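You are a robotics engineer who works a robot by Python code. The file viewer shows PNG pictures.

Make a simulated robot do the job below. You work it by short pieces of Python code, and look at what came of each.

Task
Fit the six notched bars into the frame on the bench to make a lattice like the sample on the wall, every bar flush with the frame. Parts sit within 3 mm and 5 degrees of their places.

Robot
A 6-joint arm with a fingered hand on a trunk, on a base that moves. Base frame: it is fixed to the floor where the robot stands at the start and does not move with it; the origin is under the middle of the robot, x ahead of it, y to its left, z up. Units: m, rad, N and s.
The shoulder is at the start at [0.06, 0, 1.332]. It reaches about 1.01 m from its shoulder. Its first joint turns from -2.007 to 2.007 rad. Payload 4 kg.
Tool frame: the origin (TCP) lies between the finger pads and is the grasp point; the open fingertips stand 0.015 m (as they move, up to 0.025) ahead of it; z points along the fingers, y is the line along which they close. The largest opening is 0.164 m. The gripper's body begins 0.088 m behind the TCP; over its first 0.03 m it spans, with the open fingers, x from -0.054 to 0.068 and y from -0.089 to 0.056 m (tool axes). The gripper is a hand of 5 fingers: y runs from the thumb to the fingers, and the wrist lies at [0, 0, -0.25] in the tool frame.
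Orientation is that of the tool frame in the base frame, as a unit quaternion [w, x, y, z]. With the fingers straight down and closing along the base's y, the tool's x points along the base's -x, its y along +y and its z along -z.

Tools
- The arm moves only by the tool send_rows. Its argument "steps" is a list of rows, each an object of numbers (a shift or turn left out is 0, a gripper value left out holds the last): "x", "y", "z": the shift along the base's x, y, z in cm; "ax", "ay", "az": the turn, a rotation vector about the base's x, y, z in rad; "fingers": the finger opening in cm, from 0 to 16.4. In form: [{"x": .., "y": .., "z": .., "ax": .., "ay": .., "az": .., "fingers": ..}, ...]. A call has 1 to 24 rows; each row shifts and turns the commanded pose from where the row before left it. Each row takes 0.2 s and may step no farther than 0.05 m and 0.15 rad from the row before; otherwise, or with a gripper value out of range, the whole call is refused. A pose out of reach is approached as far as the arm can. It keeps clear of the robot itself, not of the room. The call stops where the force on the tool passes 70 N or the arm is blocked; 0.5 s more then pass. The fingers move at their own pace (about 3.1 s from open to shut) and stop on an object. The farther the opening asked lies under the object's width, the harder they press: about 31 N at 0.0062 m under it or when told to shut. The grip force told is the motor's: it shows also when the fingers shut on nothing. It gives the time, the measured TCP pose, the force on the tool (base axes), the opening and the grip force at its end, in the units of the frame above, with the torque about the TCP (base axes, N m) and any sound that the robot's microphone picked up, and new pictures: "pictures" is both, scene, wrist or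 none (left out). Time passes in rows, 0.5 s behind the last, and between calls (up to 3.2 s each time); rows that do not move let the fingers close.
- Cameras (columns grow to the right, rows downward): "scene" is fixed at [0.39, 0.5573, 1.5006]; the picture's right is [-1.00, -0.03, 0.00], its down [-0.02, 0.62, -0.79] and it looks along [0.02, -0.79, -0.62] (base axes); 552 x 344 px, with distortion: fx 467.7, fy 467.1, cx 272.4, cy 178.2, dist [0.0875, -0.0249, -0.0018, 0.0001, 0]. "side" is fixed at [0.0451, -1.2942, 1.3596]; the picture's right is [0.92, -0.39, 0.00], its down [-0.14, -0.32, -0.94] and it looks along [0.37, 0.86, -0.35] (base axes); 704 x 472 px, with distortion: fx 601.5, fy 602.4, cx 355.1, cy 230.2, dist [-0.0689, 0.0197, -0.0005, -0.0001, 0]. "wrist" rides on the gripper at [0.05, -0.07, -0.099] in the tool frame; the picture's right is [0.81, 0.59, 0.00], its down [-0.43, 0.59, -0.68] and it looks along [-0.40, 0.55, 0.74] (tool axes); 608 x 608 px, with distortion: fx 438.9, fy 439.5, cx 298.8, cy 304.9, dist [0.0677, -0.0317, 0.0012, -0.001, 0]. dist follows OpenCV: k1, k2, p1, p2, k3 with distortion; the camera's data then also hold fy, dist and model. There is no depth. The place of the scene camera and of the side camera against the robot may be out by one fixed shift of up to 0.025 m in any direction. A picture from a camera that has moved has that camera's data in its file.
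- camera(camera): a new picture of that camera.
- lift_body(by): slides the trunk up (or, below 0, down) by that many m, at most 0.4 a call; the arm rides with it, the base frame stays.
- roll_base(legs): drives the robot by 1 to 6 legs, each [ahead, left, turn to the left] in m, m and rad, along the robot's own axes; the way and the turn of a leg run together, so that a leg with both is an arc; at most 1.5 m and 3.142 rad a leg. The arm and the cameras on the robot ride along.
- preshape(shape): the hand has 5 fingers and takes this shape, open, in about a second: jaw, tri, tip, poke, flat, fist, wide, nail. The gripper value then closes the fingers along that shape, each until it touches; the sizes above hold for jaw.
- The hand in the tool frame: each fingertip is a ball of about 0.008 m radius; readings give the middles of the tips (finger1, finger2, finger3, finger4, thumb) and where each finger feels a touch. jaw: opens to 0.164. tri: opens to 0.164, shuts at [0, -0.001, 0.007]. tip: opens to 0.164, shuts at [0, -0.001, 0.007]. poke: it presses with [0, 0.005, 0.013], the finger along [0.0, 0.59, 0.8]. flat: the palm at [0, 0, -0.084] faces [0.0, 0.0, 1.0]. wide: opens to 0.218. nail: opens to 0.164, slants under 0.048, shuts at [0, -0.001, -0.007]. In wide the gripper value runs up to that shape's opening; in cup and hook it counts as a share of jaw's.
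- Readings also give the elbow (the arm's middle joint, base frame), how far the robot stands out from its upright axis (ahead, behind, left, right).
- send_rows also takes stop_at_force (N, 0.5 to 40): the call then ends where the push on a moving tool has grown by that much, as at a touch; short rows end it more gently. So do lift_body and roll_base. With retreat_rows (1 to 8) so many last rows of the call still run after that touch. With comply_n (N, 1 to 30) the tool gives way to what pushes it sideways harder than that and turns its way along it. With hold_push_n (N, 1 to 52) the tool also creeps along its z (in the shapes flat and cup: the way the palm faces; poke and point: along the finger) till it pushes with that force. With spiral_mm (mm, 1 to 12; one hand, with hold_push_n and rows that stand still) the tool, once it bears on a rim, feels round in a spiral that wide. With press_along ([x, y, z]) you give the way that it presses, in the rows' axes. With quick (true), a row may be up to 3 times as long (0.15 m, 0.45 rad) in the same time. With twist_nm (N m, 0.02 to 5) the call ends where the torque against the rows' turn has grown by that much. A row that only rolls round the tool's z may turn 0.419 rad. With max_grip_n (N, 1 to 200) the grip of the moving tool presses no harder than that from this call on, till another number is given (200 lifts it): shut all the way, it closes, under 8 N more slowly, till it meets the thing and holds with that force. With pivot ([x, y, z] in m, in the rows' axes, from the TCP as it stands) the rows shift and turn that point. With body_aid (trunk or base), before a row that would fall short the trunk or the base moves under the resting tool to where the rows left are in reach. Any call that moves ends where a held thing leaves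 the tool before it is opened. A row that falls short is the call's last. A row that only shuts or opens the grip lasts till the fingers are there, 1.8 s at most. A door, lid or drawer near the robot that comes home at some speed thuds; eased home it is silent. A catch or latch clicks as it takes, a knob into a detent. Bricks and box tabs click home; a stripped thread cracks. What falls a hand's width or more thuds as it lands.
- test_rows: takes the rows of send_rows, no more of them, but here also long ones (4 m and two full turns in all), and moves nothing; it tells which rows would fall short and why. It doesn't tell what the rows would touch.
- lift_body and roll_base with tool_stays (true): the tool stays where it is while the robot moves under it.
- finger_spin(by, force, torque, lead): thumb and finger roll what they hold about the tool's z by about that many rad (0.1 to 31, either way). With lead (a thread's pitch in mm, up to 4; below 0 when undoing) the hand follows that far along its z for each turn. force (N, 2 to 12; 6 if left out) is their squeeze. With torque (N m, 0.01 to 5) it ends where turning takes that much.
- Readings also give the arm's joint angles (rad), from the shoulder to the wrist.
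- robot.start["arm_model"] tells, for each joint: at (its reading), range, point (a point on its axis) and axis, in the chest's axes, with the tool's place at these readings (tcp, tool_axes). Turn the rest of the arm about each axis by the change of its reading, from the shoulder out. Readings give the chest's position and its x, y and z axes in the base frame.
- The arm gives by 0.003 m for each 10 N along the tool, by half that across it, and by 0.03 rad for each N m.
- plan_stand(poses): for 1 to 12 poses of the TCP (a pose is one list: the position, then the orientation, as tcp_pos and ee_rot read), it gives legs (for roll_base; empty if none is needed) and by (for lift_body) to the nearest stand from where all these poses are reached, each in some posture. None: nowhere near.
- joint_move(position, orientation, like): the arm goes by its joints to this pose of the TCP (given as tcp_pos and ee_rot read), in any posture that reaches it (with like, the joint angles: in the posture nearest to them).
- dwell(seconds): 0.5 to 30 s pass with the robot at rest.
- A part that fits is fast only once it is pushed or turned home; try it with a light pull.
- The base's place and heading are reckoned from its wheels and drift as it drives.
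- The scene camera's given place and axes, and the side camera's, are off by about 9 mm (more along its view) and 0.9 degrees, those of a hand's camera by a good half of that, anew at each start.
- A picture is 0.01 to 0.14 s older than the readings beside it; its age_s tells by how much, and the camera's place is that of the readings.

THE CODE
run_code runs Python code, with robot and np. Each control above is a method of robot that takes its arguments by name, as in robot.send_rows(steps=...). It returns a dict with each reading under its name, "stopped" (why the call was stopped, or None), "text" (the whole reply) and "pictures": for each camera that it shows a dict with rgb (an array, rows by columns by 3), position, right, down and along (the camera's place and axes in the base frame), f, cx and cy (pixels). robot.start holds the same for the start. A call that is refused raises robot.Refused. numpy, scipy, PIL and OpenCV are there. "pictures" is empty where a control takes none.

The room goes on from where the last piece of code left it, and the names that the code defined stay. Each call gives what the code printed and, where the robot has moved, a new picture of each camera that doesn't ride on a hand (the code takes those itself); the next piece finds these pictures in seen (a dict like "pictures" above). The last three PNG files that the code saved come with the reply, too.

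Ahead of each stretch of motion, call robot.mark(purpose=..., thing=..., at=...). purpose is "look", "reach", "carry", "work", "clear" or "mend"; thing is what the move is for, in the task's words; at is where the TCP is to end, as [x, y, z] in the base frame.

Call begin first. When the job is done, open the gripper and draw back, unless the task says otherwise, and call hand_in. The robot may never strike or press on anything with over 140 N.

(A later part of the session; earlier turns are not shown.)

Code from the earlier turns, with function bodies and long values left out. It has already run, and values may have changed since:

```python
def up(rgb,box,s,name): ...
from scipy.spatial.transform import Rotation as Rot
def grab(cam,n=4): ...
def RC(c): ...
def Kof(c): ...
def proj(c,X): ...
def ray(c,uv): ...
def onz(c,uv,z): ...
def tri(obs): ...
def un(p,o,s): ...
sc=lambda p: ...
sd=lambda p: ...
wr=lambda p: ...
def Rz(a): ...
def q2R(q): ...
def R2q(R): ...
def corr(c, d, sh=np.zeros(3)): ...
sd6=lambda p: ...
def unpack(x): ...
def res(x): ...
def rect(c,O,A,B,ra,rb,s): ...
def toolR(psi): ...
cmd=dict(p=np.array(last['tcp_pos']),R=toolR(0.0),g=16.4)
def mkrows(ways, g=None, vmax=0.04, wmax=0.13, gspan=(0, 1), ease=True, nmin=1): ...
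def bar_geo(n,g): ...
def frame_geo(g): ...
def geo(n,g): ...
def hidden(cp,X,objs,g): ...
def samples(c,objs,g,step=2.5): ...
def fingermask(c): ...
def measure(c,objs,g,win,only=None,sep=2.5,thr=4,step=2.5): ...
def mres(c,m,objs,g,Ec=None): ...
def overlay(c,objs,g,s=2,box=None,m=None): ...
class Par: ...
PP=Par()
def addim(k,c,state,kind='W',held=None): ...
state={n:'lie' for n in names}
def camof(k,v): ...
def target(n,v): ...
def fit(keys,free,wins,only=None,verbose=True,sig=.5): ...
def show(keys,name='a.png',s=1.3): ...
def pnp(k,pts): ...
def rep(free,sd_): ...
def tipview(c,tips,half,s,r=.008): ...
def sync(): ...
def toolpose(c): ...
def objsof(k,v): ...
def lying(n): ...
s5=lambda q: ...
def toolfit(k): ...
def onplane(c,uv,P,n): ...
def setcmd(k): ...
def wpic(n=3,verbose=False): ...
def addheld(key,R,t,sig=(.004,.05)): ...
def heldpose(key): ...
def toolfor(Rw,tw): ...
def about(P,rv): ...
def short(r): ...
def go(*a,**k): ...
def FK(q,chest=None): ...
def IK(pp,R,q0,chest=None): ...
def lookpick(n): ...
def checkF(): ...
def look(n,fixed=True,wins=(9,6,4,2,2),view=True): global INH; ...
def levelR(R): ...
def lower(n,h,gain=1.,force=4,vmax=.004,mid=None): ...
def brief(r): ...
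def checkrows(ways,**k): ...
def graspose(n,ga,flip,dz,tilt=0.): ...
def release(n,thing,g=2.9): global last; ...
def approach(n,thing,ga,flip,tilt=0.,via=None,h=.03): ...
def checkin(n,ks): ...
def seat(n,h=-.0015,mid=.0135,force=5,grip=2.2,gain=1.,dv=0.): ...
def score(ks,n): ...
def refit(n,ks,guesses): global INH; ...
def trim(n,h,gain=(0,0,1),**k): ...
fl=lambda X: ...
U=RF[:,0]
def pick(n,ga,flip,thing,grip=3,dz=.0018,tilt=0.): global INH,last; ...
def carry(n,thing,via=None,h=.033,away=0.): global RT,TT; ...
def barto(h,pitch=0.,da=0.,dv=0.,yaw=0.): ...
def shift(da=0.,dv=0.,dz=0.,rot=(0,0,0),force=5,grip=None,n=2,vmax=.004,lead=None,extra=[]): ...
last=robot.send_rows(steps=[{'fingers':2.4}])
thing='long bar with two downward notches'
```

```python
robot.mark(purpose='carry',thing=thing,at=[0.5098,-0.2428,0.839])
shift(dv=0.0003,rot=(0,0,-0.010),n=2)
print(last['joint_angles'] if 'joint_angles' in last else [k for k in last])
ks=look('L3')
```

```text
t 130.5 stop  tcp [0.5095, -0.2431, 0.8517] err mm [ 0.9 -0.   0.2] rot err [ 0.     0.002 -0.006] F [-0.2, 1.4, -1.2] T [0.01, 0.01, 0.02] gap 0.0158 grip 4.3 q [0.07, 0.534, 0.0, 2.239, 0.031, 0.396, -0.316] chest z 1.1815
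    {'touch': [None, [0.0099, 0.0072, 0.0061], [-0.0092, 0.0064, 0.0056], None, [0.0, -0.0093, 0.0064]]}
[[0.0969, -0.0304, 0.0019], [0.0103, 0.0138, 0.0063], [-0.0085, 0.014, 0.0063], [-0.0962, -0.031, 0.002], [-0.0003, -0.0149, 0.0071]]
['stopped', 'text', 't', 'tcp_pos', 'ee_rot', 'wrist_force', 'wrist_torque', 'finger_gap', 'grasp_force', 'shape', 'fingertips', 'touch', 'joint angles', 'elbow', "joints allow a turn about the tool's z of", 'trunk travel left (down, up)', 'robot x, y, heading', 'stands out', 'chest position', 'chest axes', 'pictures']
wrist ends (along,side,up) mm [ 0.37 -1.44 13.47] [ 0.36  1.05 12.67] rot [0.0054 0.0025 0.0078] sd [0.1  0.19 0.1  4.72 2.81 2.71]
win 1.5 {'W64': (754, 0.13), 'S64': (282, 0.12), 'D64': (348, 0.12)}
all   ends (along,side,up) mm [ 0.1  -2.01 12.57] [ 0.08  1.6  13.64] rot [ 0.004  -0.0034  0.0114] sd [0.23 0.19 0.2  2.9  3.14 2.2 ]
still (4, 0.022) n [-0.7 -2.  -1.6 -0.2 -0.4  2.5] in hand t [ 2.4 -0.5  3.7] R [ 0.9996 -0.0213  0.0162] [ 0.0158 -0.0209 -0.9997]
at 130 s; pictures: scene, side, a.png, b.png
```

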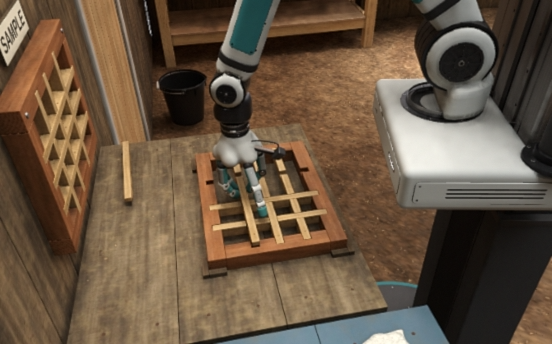

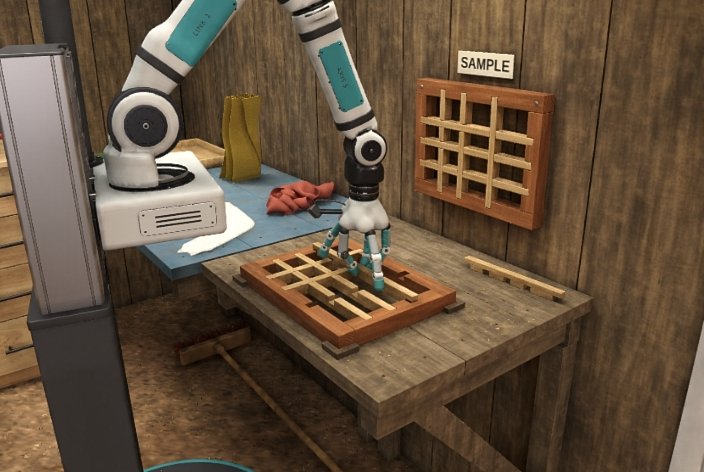

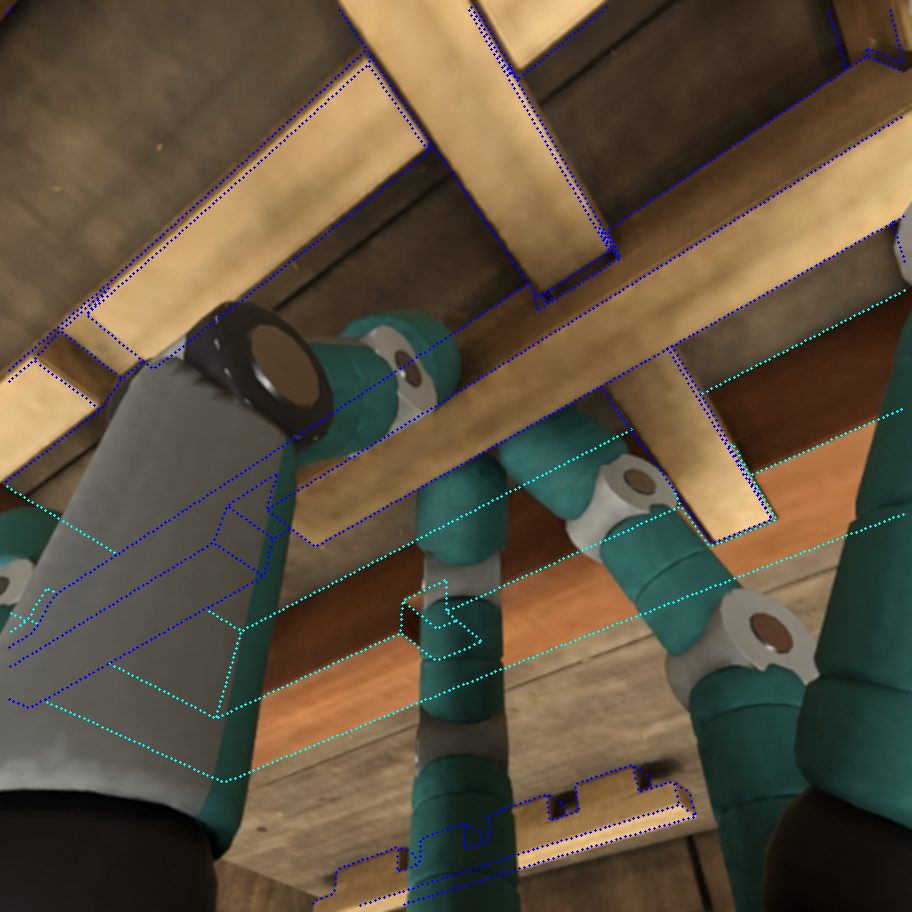

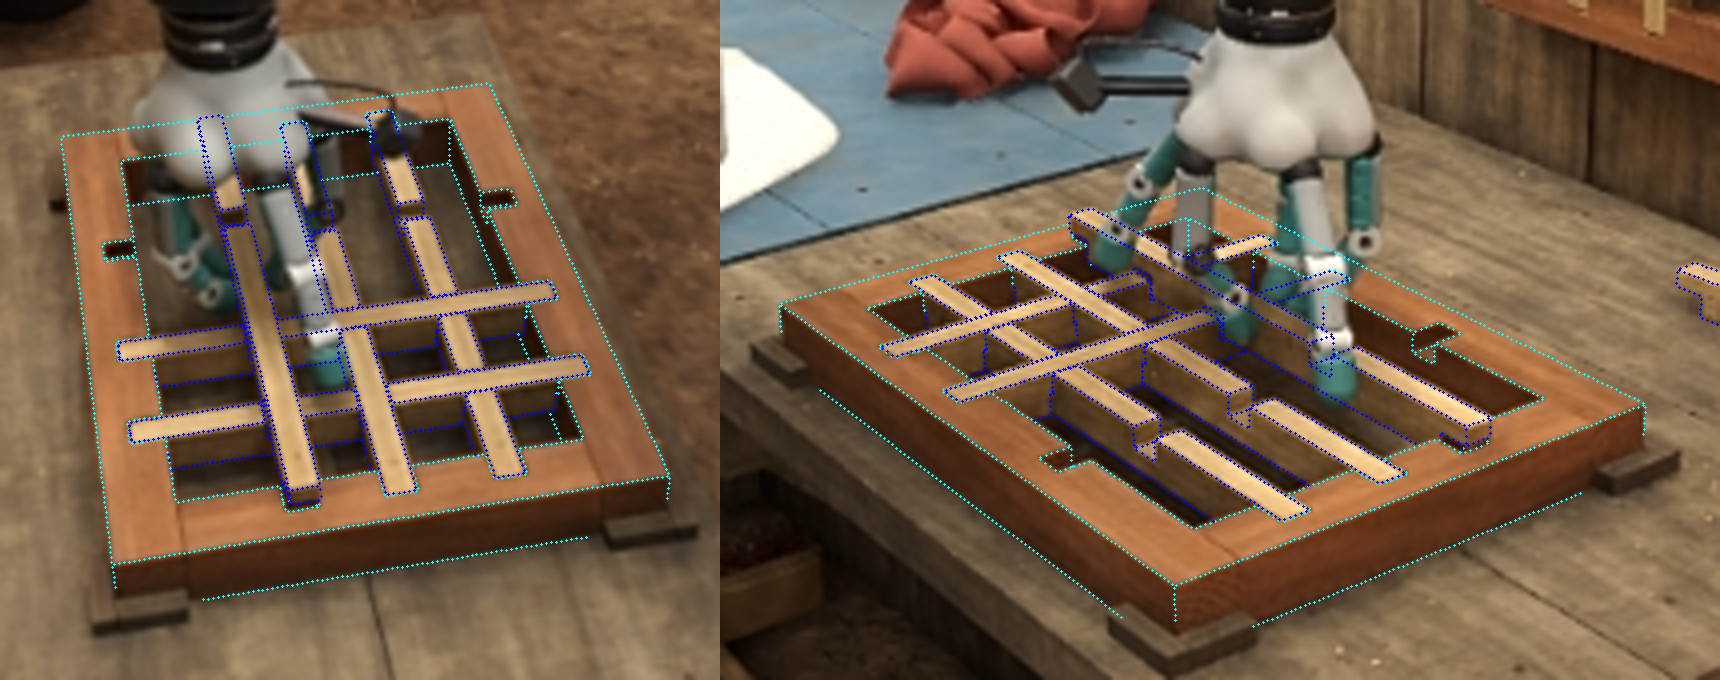

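```python
shift(da=0.0004,n=2)
ks=look('L3')
```

```text
t 131.0 stop  tcp [0.5086, -0.2432, 0.8511] err mm [ 0.  -0.2 -0.4] rot err [ 0.001 -0.001 -0.001] F [-1.1, -0.2, 0.7] T [0.0, 0.0, -0.03] gap 0.0158 grip 4.5 q [0.068, 0.534, 0.0, 2.239, 0.03, 0.396, -0.314] chest z 1.1815
    {'touch': [None, [0.0098, 0.007, 0.005], [-0.0093, 0.0069, 0.0066], None, [-0.0005, -0.0096, 0.0072]]}
[[0.0969, -0.0304, 0.0019], [0.0103, 0.0138, 0.0063], [-0.0085, 0.014, 0.0063], [-0.0962, -0.031, 0.002], [-0.0003, -0.0149, 0.0071]]
wrist ends (along,side,up) mm [ 0.76 -0.16 14.75] [ 0.74 -0.13 11.46] rot [0.009  0.0104 0.    ] sd [0.11 0.24 0.13 5.73 2.87 3.3 ]
win 1.5 {'W65': (742, 0.13), 'S65': (282, 0.11), 'D65': (349, 0.12)}
all   ends (along,side,up) mm [ 0.19 -0.98 13.65] [ 0.18  0.22 12.2 ] rot [0.0077 0.0046 0.0038] sd [0.23 0.2  0.2  2.86 3.21 2.19]
still (4, 0.019) n [-0.7 -1.9 -1.3 -0.5 -0.3  2.1] in hand t [ 2.2 -0.5  3.7] R [ 0.9996 -0.0142  0.0242] [ 0.0239 -0.0176 -0.9996]
at 131 s; pictures: scene, side, a.png, b.png
```

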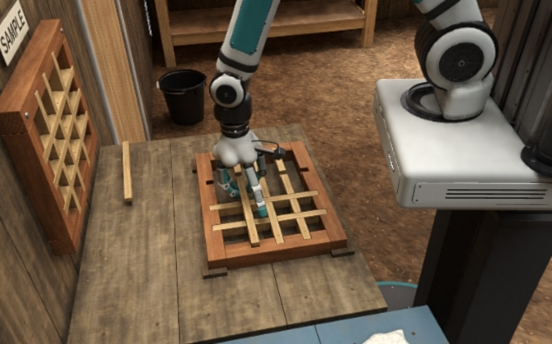

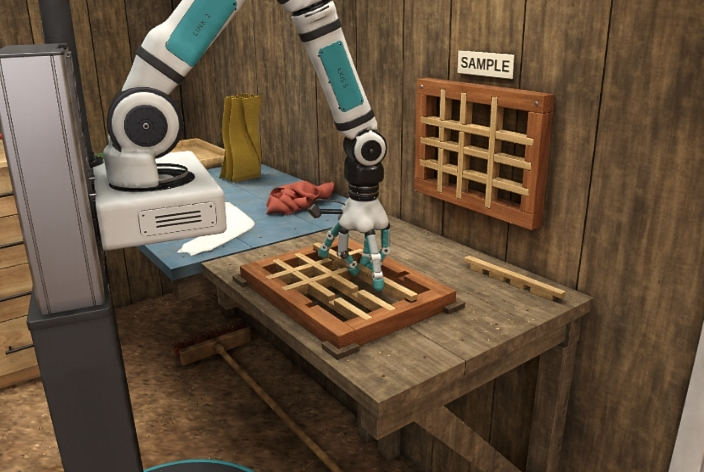

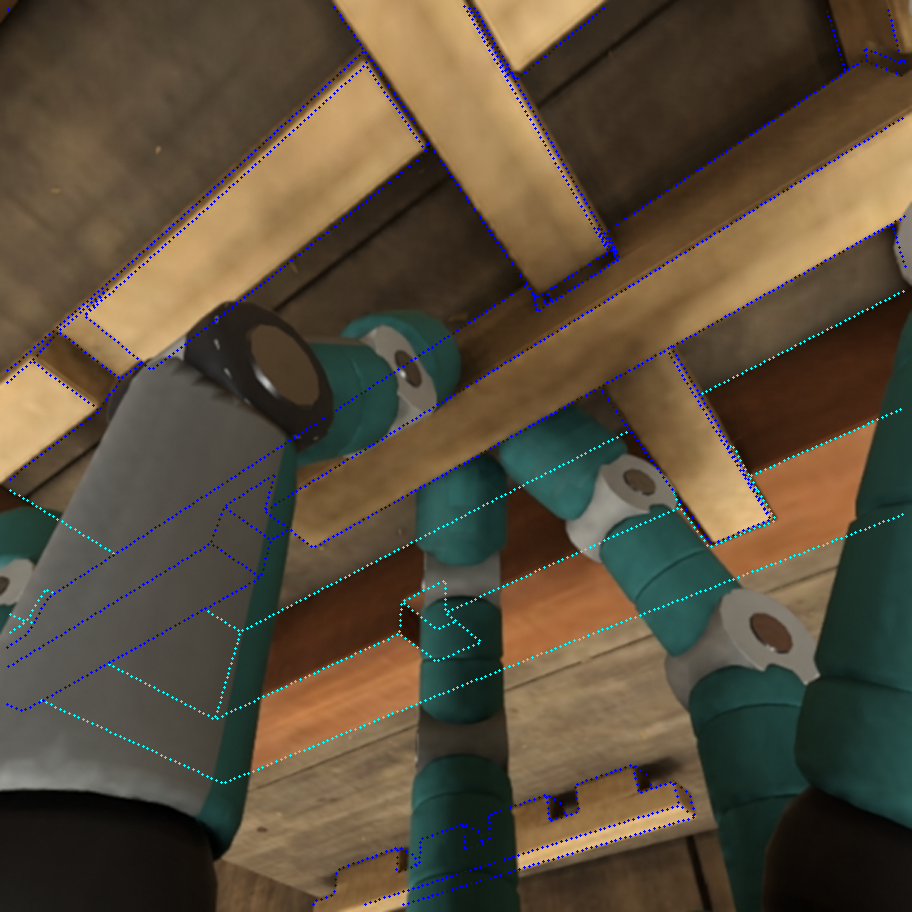

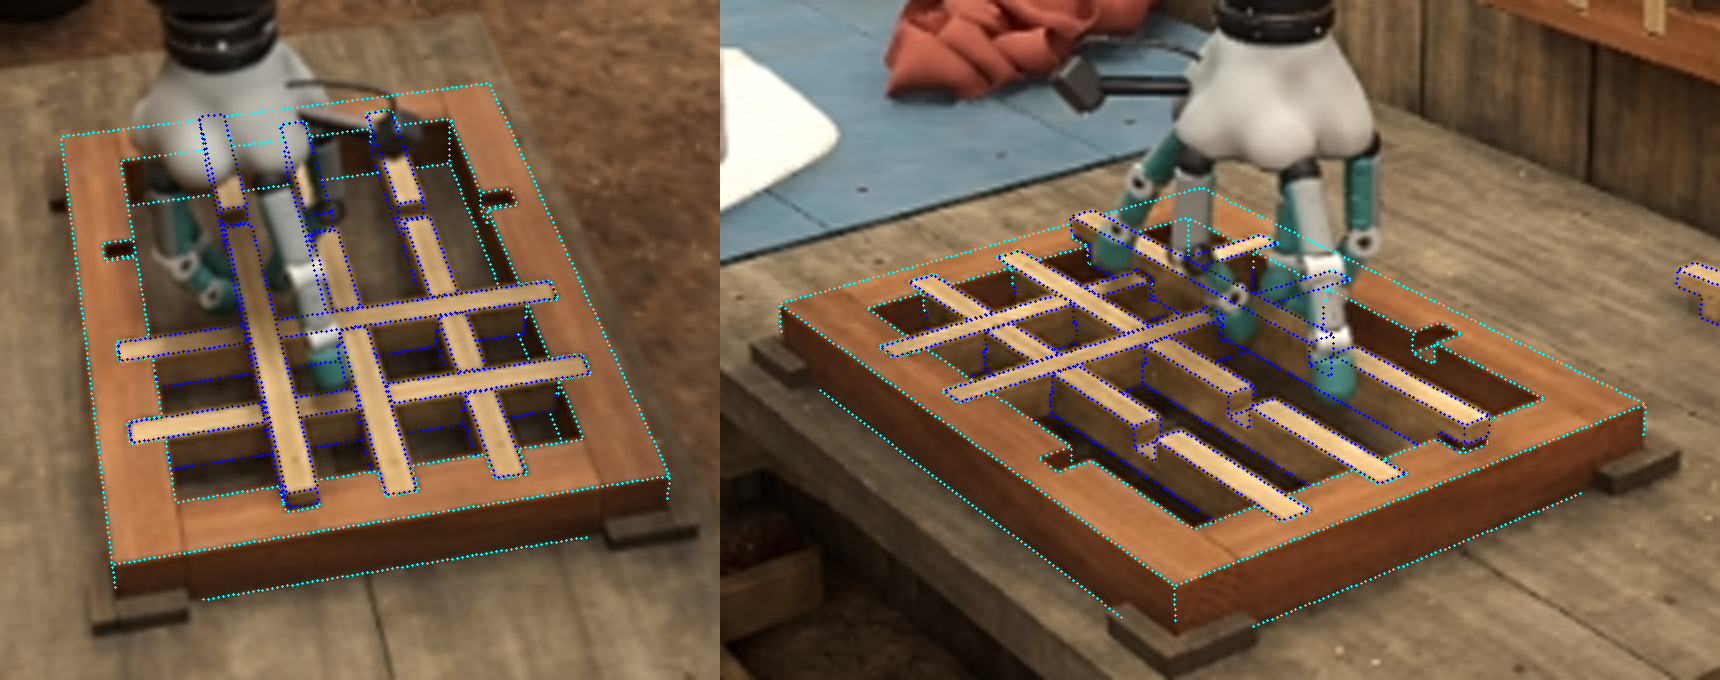

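```python
shift(da=0.00015,dv=0.00025,dz=-0.0035,force=4,n=3)
ks=look('L3')
```

```text
t 131.8 stop  tcp [0.5088, -0.2426, 0.849] err mm [0.3 0.5 1.1] rot err [ 0.001 -0.002 -0.   ] F [-0.3, -0.3, -0.4] T [-0.02, 0.01, -0.01] gap 0.0158 grip 4.3 q [0.068, 0.543, 0.0, 2.238, 0.031, 0.389, -0.314] chest z 1.1815
    {'touch': [None, [0.0107, 0.008, 0.0053], [-0.0089, 0.0067, 0.0057], None, [-0.0002, -0.0084, 0.0067]]}
[[0.0969, -0.0304, 0.0019], [0.0103, 0.0138, 0.0063], [-0.0085, 0.014, 0.0063], [-0.0962, -0.031, 0.002], [-0.0003, -0.0149, 0.0071]]
wrist ends (along,side,up) mm [ 0.97  0.59 12.03] [0.95 0.09 8.36] rot [ 0.0096  0.0116 -0.0016] sd [0.1  0.17 0.13 4.32 2.81 2.43]
win 1.5 {'W66': (737, 0.12), 'S66': (282, 0.12), 'D66': (348, 0.12)}
all   ends (along,side,up) mm [ 0.01 -0.36 11.28] [-0.   -0.35  8.  ] rot [ 0.0098  0.0104 -0.    ] sd [0.23 0.2  0.21 2.9  3.17 2.2 ]
still (4, 0.043) n [-0.2 -0.7 -0.9 -0.8 -2.   0.4] in hand t [ 2.3 -0.6  3.6] R [ 0.9995 -0.0098  0.0299] [ 0.0298 -0.0162 -0.9994]
at 132 s; pictures: scene, side, a.png, b.png
```

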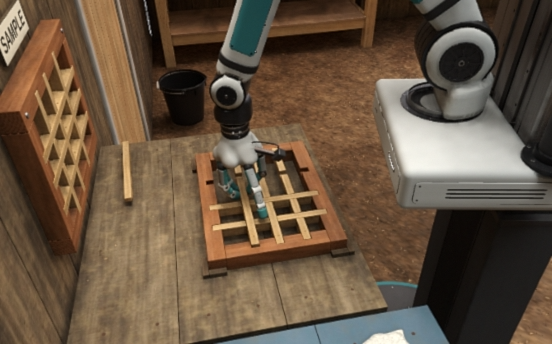

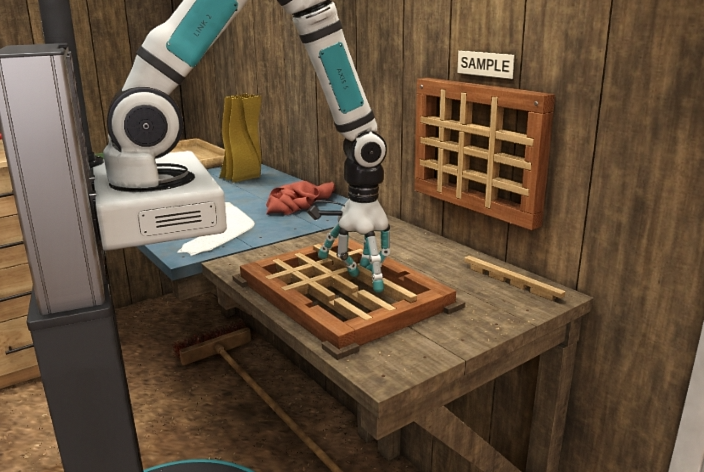

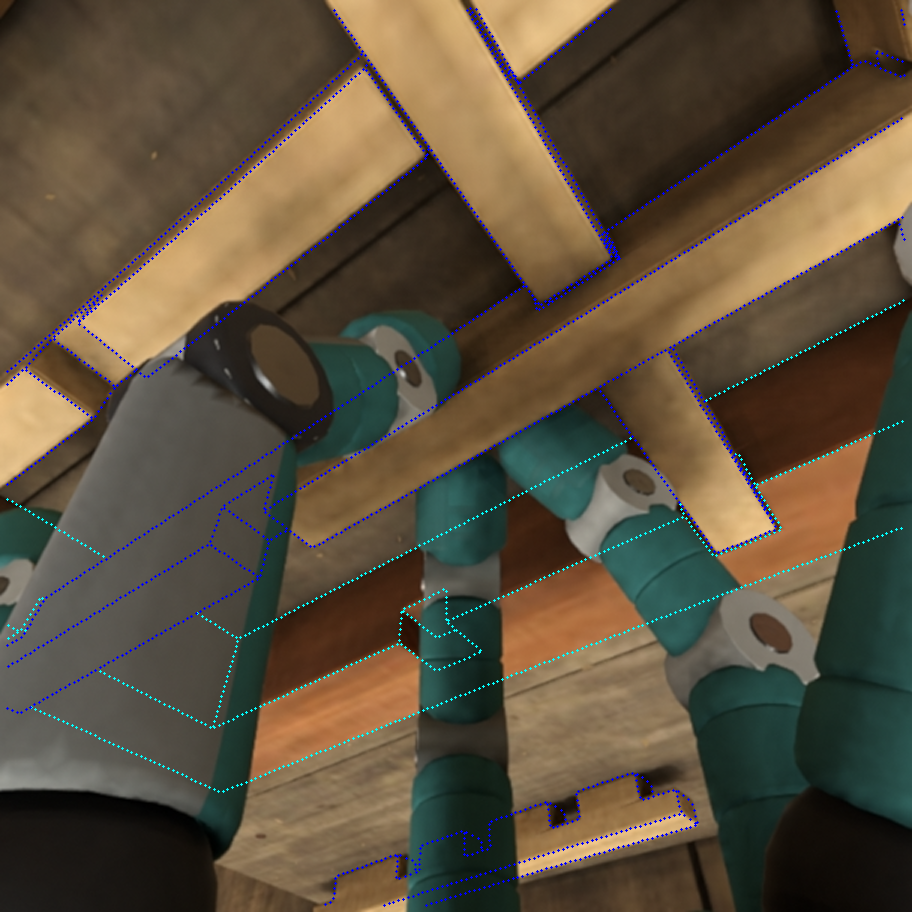

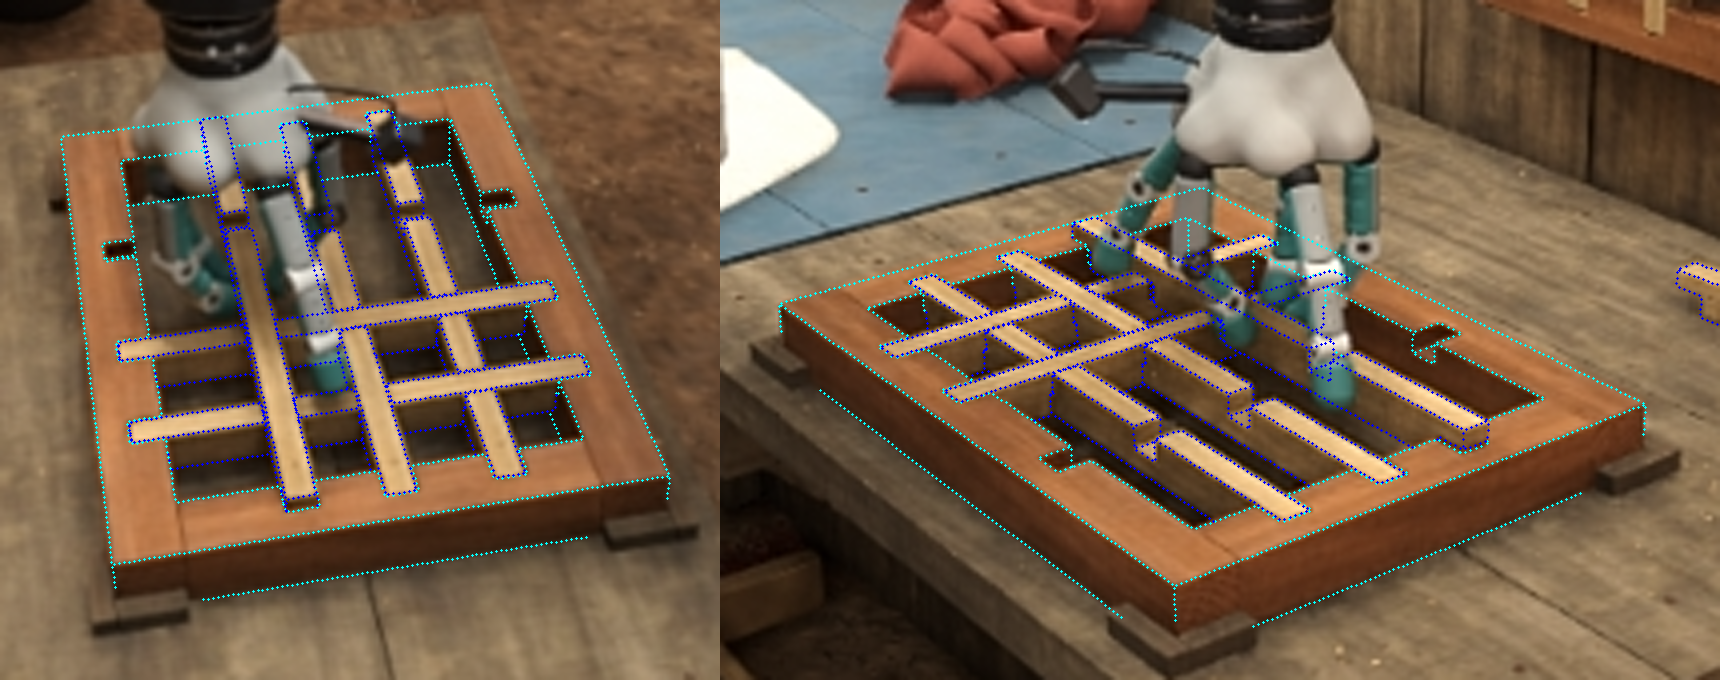

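```python
shift(dz=-0.0032,force=4,n=3)
ks=look('L3')
```

```text
t 132.7 stop  tcp [0.5092, -0.2426, 0.8458] err mm [0.3 0.8 1. ] rot err [ 0.001 -0.002 -0.001] F [-0.6, 0.1, -0.7] T [0.02, -0.02, -0.02] gap 0.0158 grip 5.3 q [0.068, 0.552, 0.0, 2.238, 0.031, 0.38, -0.316] chest z 1.1815
    {'touch': [None, [0.0099, 0.0077, 0.007], [-0.009, 0.0066, 0.0058], None, [-0.0006, -0.0087, 0.0071]]}
[[0.0969, -0.0304, 0.0019], [0.0103, 0.0138, 0.0063], [-0.0085, 0.014, 0.0063], [-0.0962, -0.031, 0.002], [-0.0003, -0.0149, 0.0071]]
wrist ends (along,side,up) mm [0.08 0.25 8.33] [ 0.04 -0.89  3.84] rot [ 0.0101  0.0142 -0.0037] sd [0.13 0.3  0.14 6.64 2.93 3.82]
win 1.5 {'W67': (719, 0.12), 'S67': (279, 0.11), 'D67': (340, 0.11)}
all   ends (along,side,up) mm [-0.14 -0.17  7.75] [-0.16 -0.41  4.54] rot [ 0.009   0.0101 -0.0008] sd [0.22 0.22 0.23 3.42 3.43 2.54]
still (4, 0.018) n [-0.2 -0.4 -1.4 -0.4 -0.1  3.3] in hand t [ 2.2 -0.5  3.8] R [ 0.9995 -0.0083  0.0298] [ 0.0297 -0.0167 -0.9994]
at 133 s; pictures: scene, side, a.png, b.png
```

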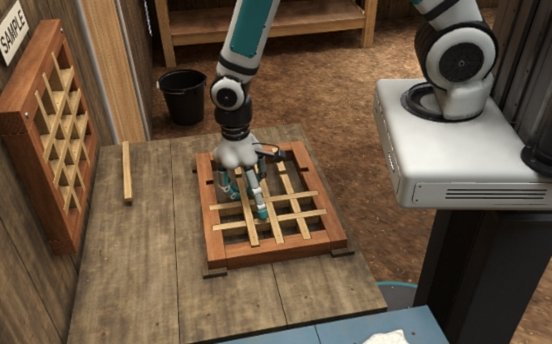

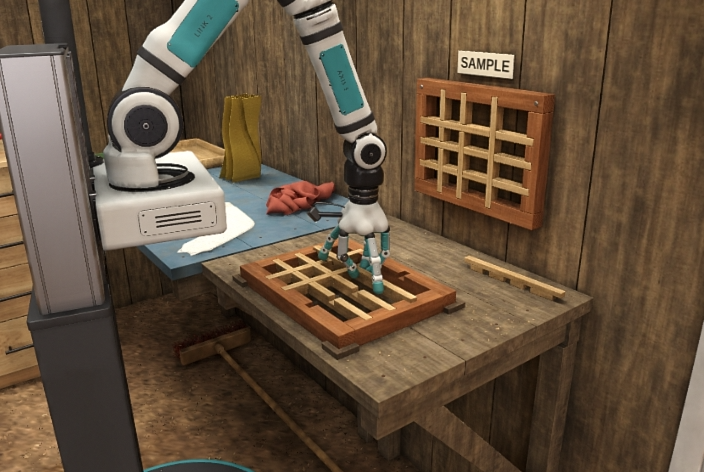

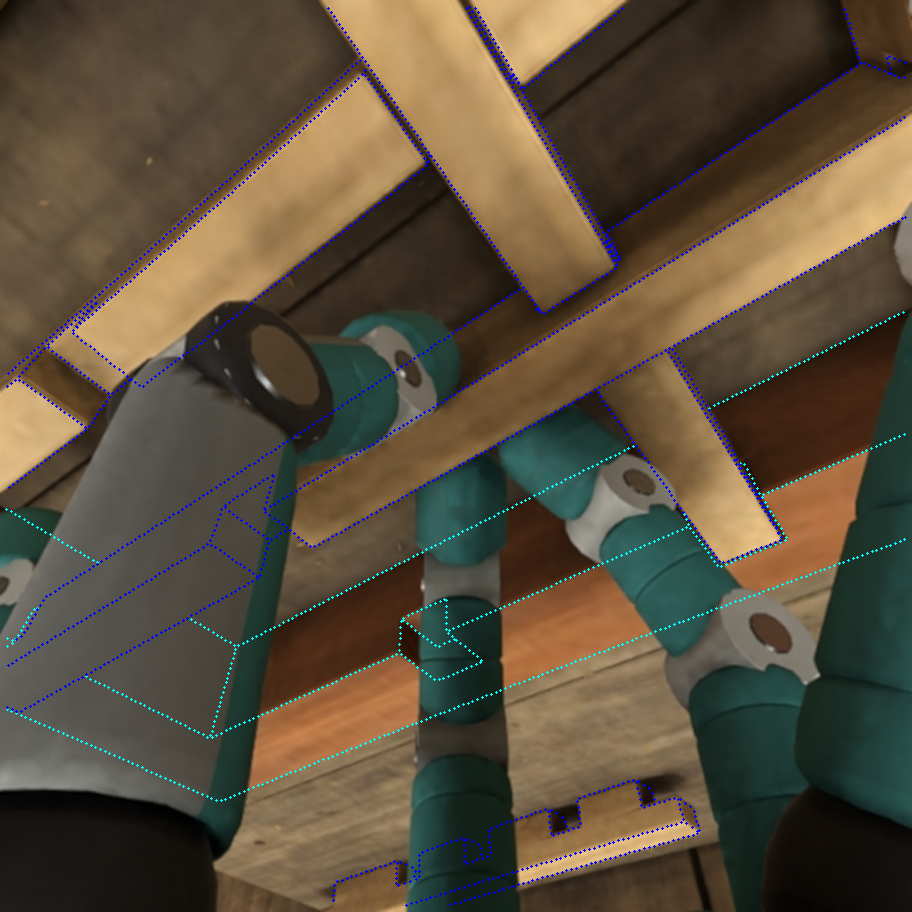

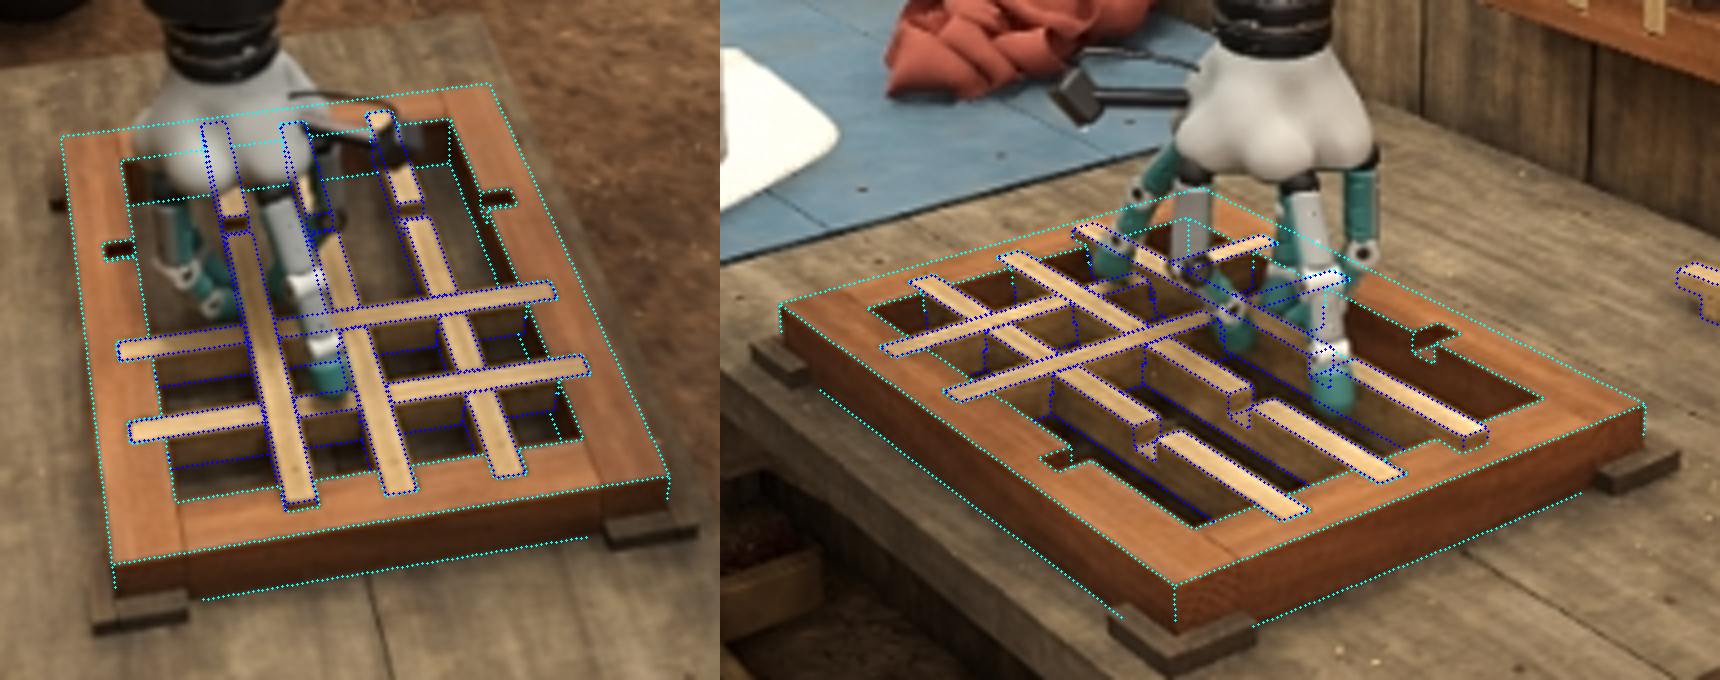

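```python
robot.mark(purpose='clear',thing=thing,at=[float(x) for x in cmd['p']+[0,0,.03]])
last=robot.send_rows(steps=[{'fingers':2.9}]); cmd['g']=2.9; brief(last); print(last['fingertips'])
ks=look('L3',view=False)
refit('L3',ks,[(0,0),(.004,0),(0,.004),(.007,.004)])
```

```text
t 134.2 stop  tcp [0.5091, -0.2426, 0.846] err mm [0.4 0.9 1.3] rot err [ 0.001 -0.002 -0.001] F [-0.3, -0.9, -0.4] T [0.02, 0.03, 0.01] gap 0.0286 grip 0.0 q [0.068, 0.552, 0.0, 2.238, 0.031, 0.382, -0.316] chest z 1.1815
    {'mean force': [0.09, 0.33, -0.12]}
[[0.1118, -0.0358, -0.0099], [0.0137, 0.0174, 0.0067], [-0.0134, 0.0187, 0.007], [-0.1129, -0.0361, -0.0104], [0.0, -0.0235, 0.007]]
wrist ends (along,side,up) mm [-2.86  4.22  7.74] [-3.11 -1.06 -3.6 ] rot [ 0.0037  0.0358 -0.0168] sd [ 0.61  0.97  0.72 11.49  4.52  6.13]
win 1.5 {'W68': (806, 0.12), 'S68': (288, 0.12), 'D68': (325, 0.11)}
all   ends (along,side,up) mm [-5.92  0.9   1.09] [-5.93  0.35 -0.72] rot [ 0.0046  0.0057 -0.0017] sd [0.33 0.43 0.35 4.54 3.92 2.81]
still (4, 0.026) n [ 0.2 -0.8 -2.2  0.4  1.   2.5] in hand t [-4.4 -0.5 10.3] R [ 0.9997 -0.0091  0.0247] [ 0.0245 -0.0209 -0.9995]
(0, 0) 438.6
(0.004, 0) 436.7
(0, 0.004) 435.7
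(0.007, 0.004) 396.4
ends (along,side,up) mm [-0.19  0.05  0.05] [-0.19  0.01 -0.94] rot [ 0.0056  0.0031 -0.0001]
in hand [ 2.  -0.5 10.5] [ 0.9997 -0.0097  0.0228] [ 0.0227 -0.02   -0.9995]
at 134 s; pictures: scene, side, a.png, b.png
```

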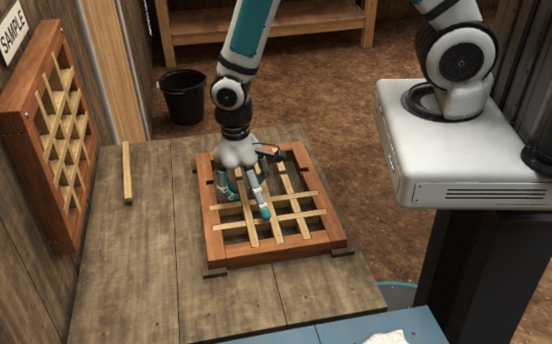

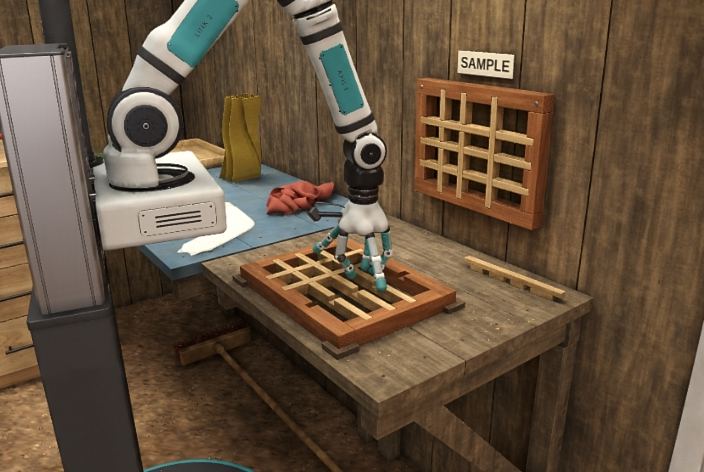

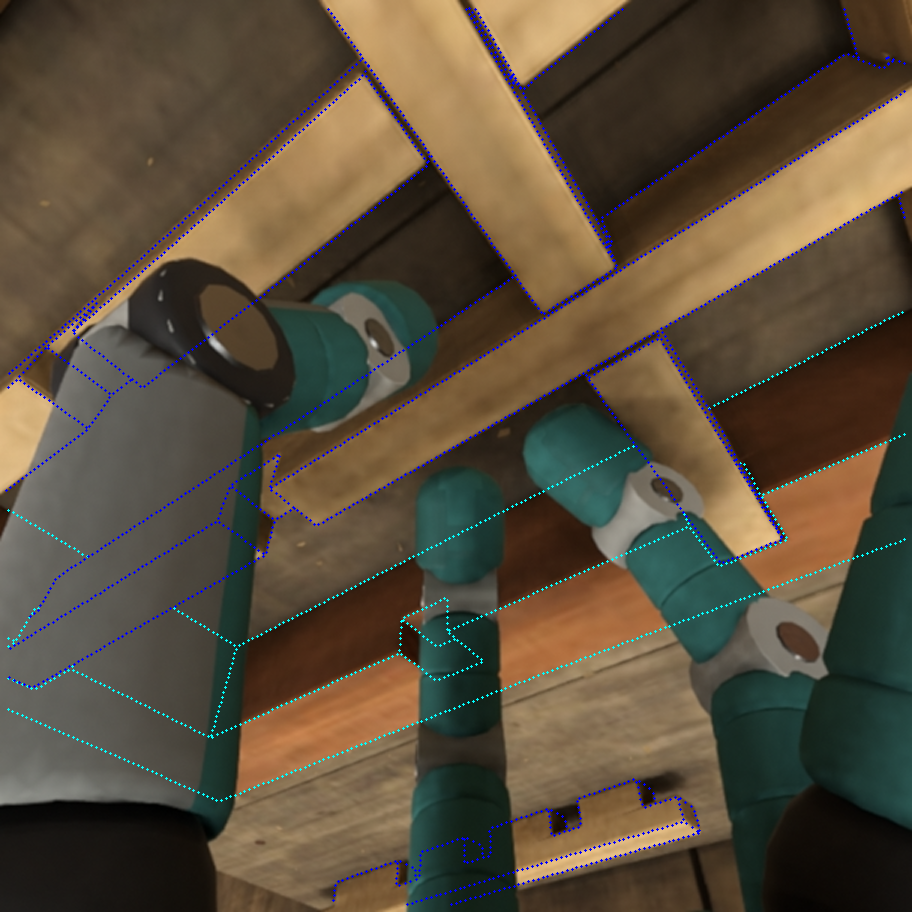

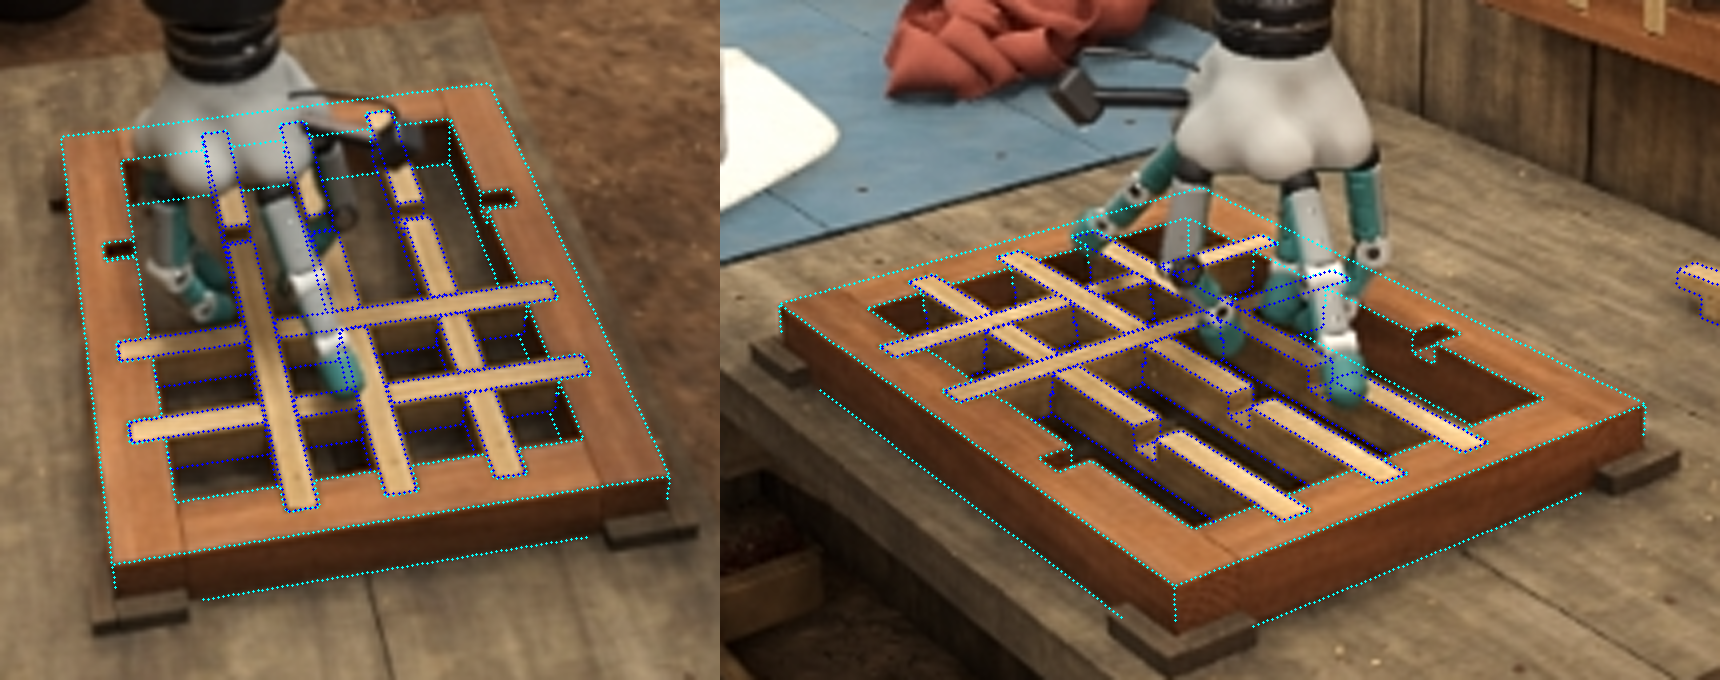

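```python
state['L3']='in'
print(PP.v['S3'],PP.v['g'])
Rb,tb=lying('S3'); print(Rb,tb); print(target('S3',PP.v))
pg,Rg=graspose('S3',0.019,False,0.0005,-0.18); print(pg,Rg,cmd)
```

```text
[ 0.8067 -0.3563  5.0141] [ 0.1393  0.1842  0.0344  0.0351 -0.0618 -0.0059  0.0441 -0.0598  0.0301  0.0948  0.0173  0.0183  0.0118  0.3344  0.2447  0.0154  0.0232  0.018   0.0103
  0.0176  0.0122  0.0126]
[[ 0.2971  0.9548  0.    ]
 [-0.9548  0.2971  0.    ]
 [ 0.      0.      1.    ]] [ 0.8067 -0.3563  0.8229]
(array([[ 0.9733, -0.2297,  0.    ],
       [ 0.2297,  0.9733,  0.    ],
       [ 0.    ,  0.    ,  1.    ]]), array([ 0.4782, -0.3096,  0.8348]))
[ 0.813  -0.3742  0.8237] [[-0.2971  0.9394  0.1709]
 [ 0.9548  0.2923  0.0532]
 [-0.      0.179  -0.9838]] {'p': array([ 0.5086, -0.2435,  0.8448]), 'R': array([[-0.2196,  0.9752, -0.0292],
       [ 0.9754,  0.22  ,  0.0134],
       [ 0.0195, -0.0256, -0.9995]]), 'g': 2.9, 'e': array([[-0.0059,  0.0009,  0.0011],
       [-0.0059,  0.0003, -0.0007]])}
at 134 s; pictures: none, as the robot has not moved
```

```python
go([(cmd['p']+[0,0,.03],cmd['R'])],vmax=.015,ease=False)
thing='short bar with three downward notches'
robot.mark(purpose='reach',thing=thing,at=[float(x) for x in pg])
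Rm=Rot.from_rotvec(Rot.from_matrix(Rg@cmd['R'].T).as_rotvec()*.8).as_matrix()@cmd['R']
ways=[(pg-U*.10+[0,0,.06],Rm),(pg-U*.025+[0,0,.04],Rg),(pg-U*.003+[0,0,.024],Rg)]
checkrows(ways,vmax=.035)
go(ways,g=3.0,vmax=.035,kw=dict())
print(last['fingertips'])
k=lookpick('S3')
```

```text
t 135.2 stop  tcp [0.5088, -0.2427, 0.8751] err mm [0.2 0.8 0.3] rot err [ 0.001 -0.002 -0.001] F [0.2, 0.0, -0.7] T [0.01, 0.01, -0.02] gap 0.0286 grip 0.0 q [0.068, 0.468, 0.0, 2.253, 0.026, 0.449, -0.311] chest z 1.1815
12 every row is in reach
t 138.1 stop  tcp [0.8109, -0.374, 0.8481] err mm [0.8 0.9 0.4] rot err [-0.003  0.001 -0.006] F [0.1, -0.4, 0.5] T [0.03, -0.02, -0.03] gap 0.0286 grip 0.0 q [0.253, 1.058, 0.0, 1.196, 0.134, 0.735, -0.642] chest z 1.1808
[[0.113, -0.0371, -0.0111], [0.0137, 0.0174, 0.0067], [-0.0134, 0.0187, 0.007], [-0.1131, -0.0373, -0.0113], [0.0, -0.0235, 0.007]]
win 3 {'W69': (520, 0.17)}
win 2 {'W69': (515, 0.16)}
still (4, 0.055) n [ 0.1  0.6 -0.5  0.9 -0.4 -0.3] S3 [ 0.8089 -0.3577  5.0141] was [ 0.8067 -0.3563  5.0141]
tips in bar frame [[-95.7 -41.3  28.7]
 [  3.9  14.9  21.3]
 [ 31.   16.1  21.4]
 [130.4 -42.9  29.7]
 [ 17.4 -25.4  13.8]]
at 138 s; pictures: scene, side, a.png
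```

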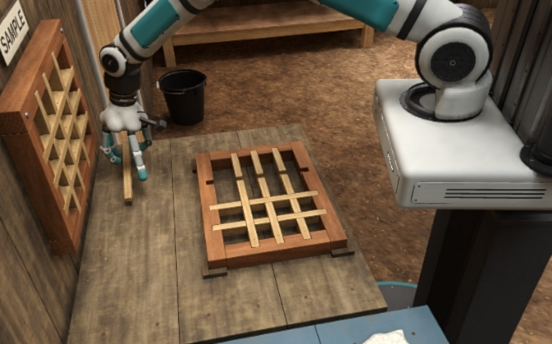

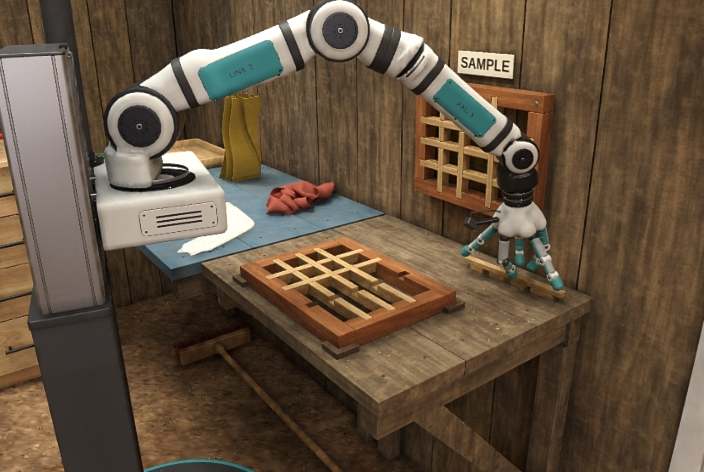

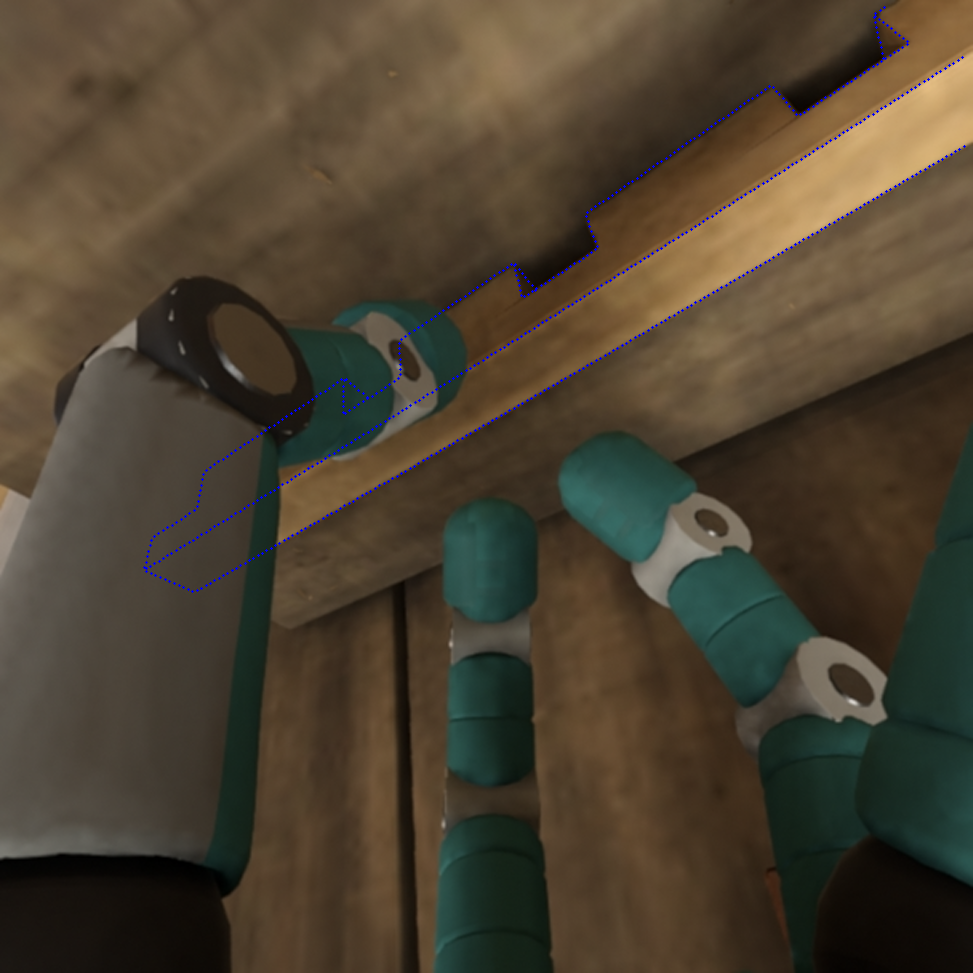

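```python
ks=pick('S3',0.019,False,thing,grip=3.8,dz=0.0005,tilt=-0.18)
```

```text
t 140.3 stop  tcp [0.8145, -0.375, 0.8249] err mm [-0.8  0.7  1.2] rot err [-0.004 -0.001  0.001] F [-0.5, 0.0, -0.5] T [0.02, -0.01, -0.02] gap 0.0286 grip 0.0 q [0.251, 1.117, 0.0, 1.15, 0.14, 0.723, -0.653] chest z 1.1808
t 141.7 stop  tcp [0.8151, -0.3747, 0.8235] err mm [-0.2  1.  -0.2] rot err [-0.005 -0.001  0.003] F [0.0, 0.1, 0.2] T [-0.01, 0.05, -0.02] gap 0.0156 grip 4.0 q [0.251, 1.119, 0.0, 1.147, 0.138, 0.723, -0.653] chest z 1.1808
    {'mean force': [-0.28, -0.24, 0.25], 'touch': [None, [0.0095, 0.0069, 0.005], [-0.0087, 0.0063, 0.006], None, [0.0005, -0.0091, 0.0077]]}
[[0.1068, -0.0354, -0.0057], [0.0095, 0.0134, 0.0066], [-0.0091, 0.0144, 0.0063], [-0.1056, -0.035, -0.0052], [-0.0002, -0.0148, 0.006]]
wrist ends (along,side,up) mm [416.98  -9.28 -12.95] [ 207.34 -235.33  -10.85] rot [ 0.0313 -0.0428 -1.4949] sd [0.26 0.13 0.27 3.52 4.89 3.42]
still (4, 0.028) n [0. 0. 0. 0. 0. 0.] in hand t [19.   0.5 -0.7] R [-1.      0.0022 -0.004 ] [ 0.0042  0.132  -0.9912]
at 142 s; pictures: scene, side, a.png
```

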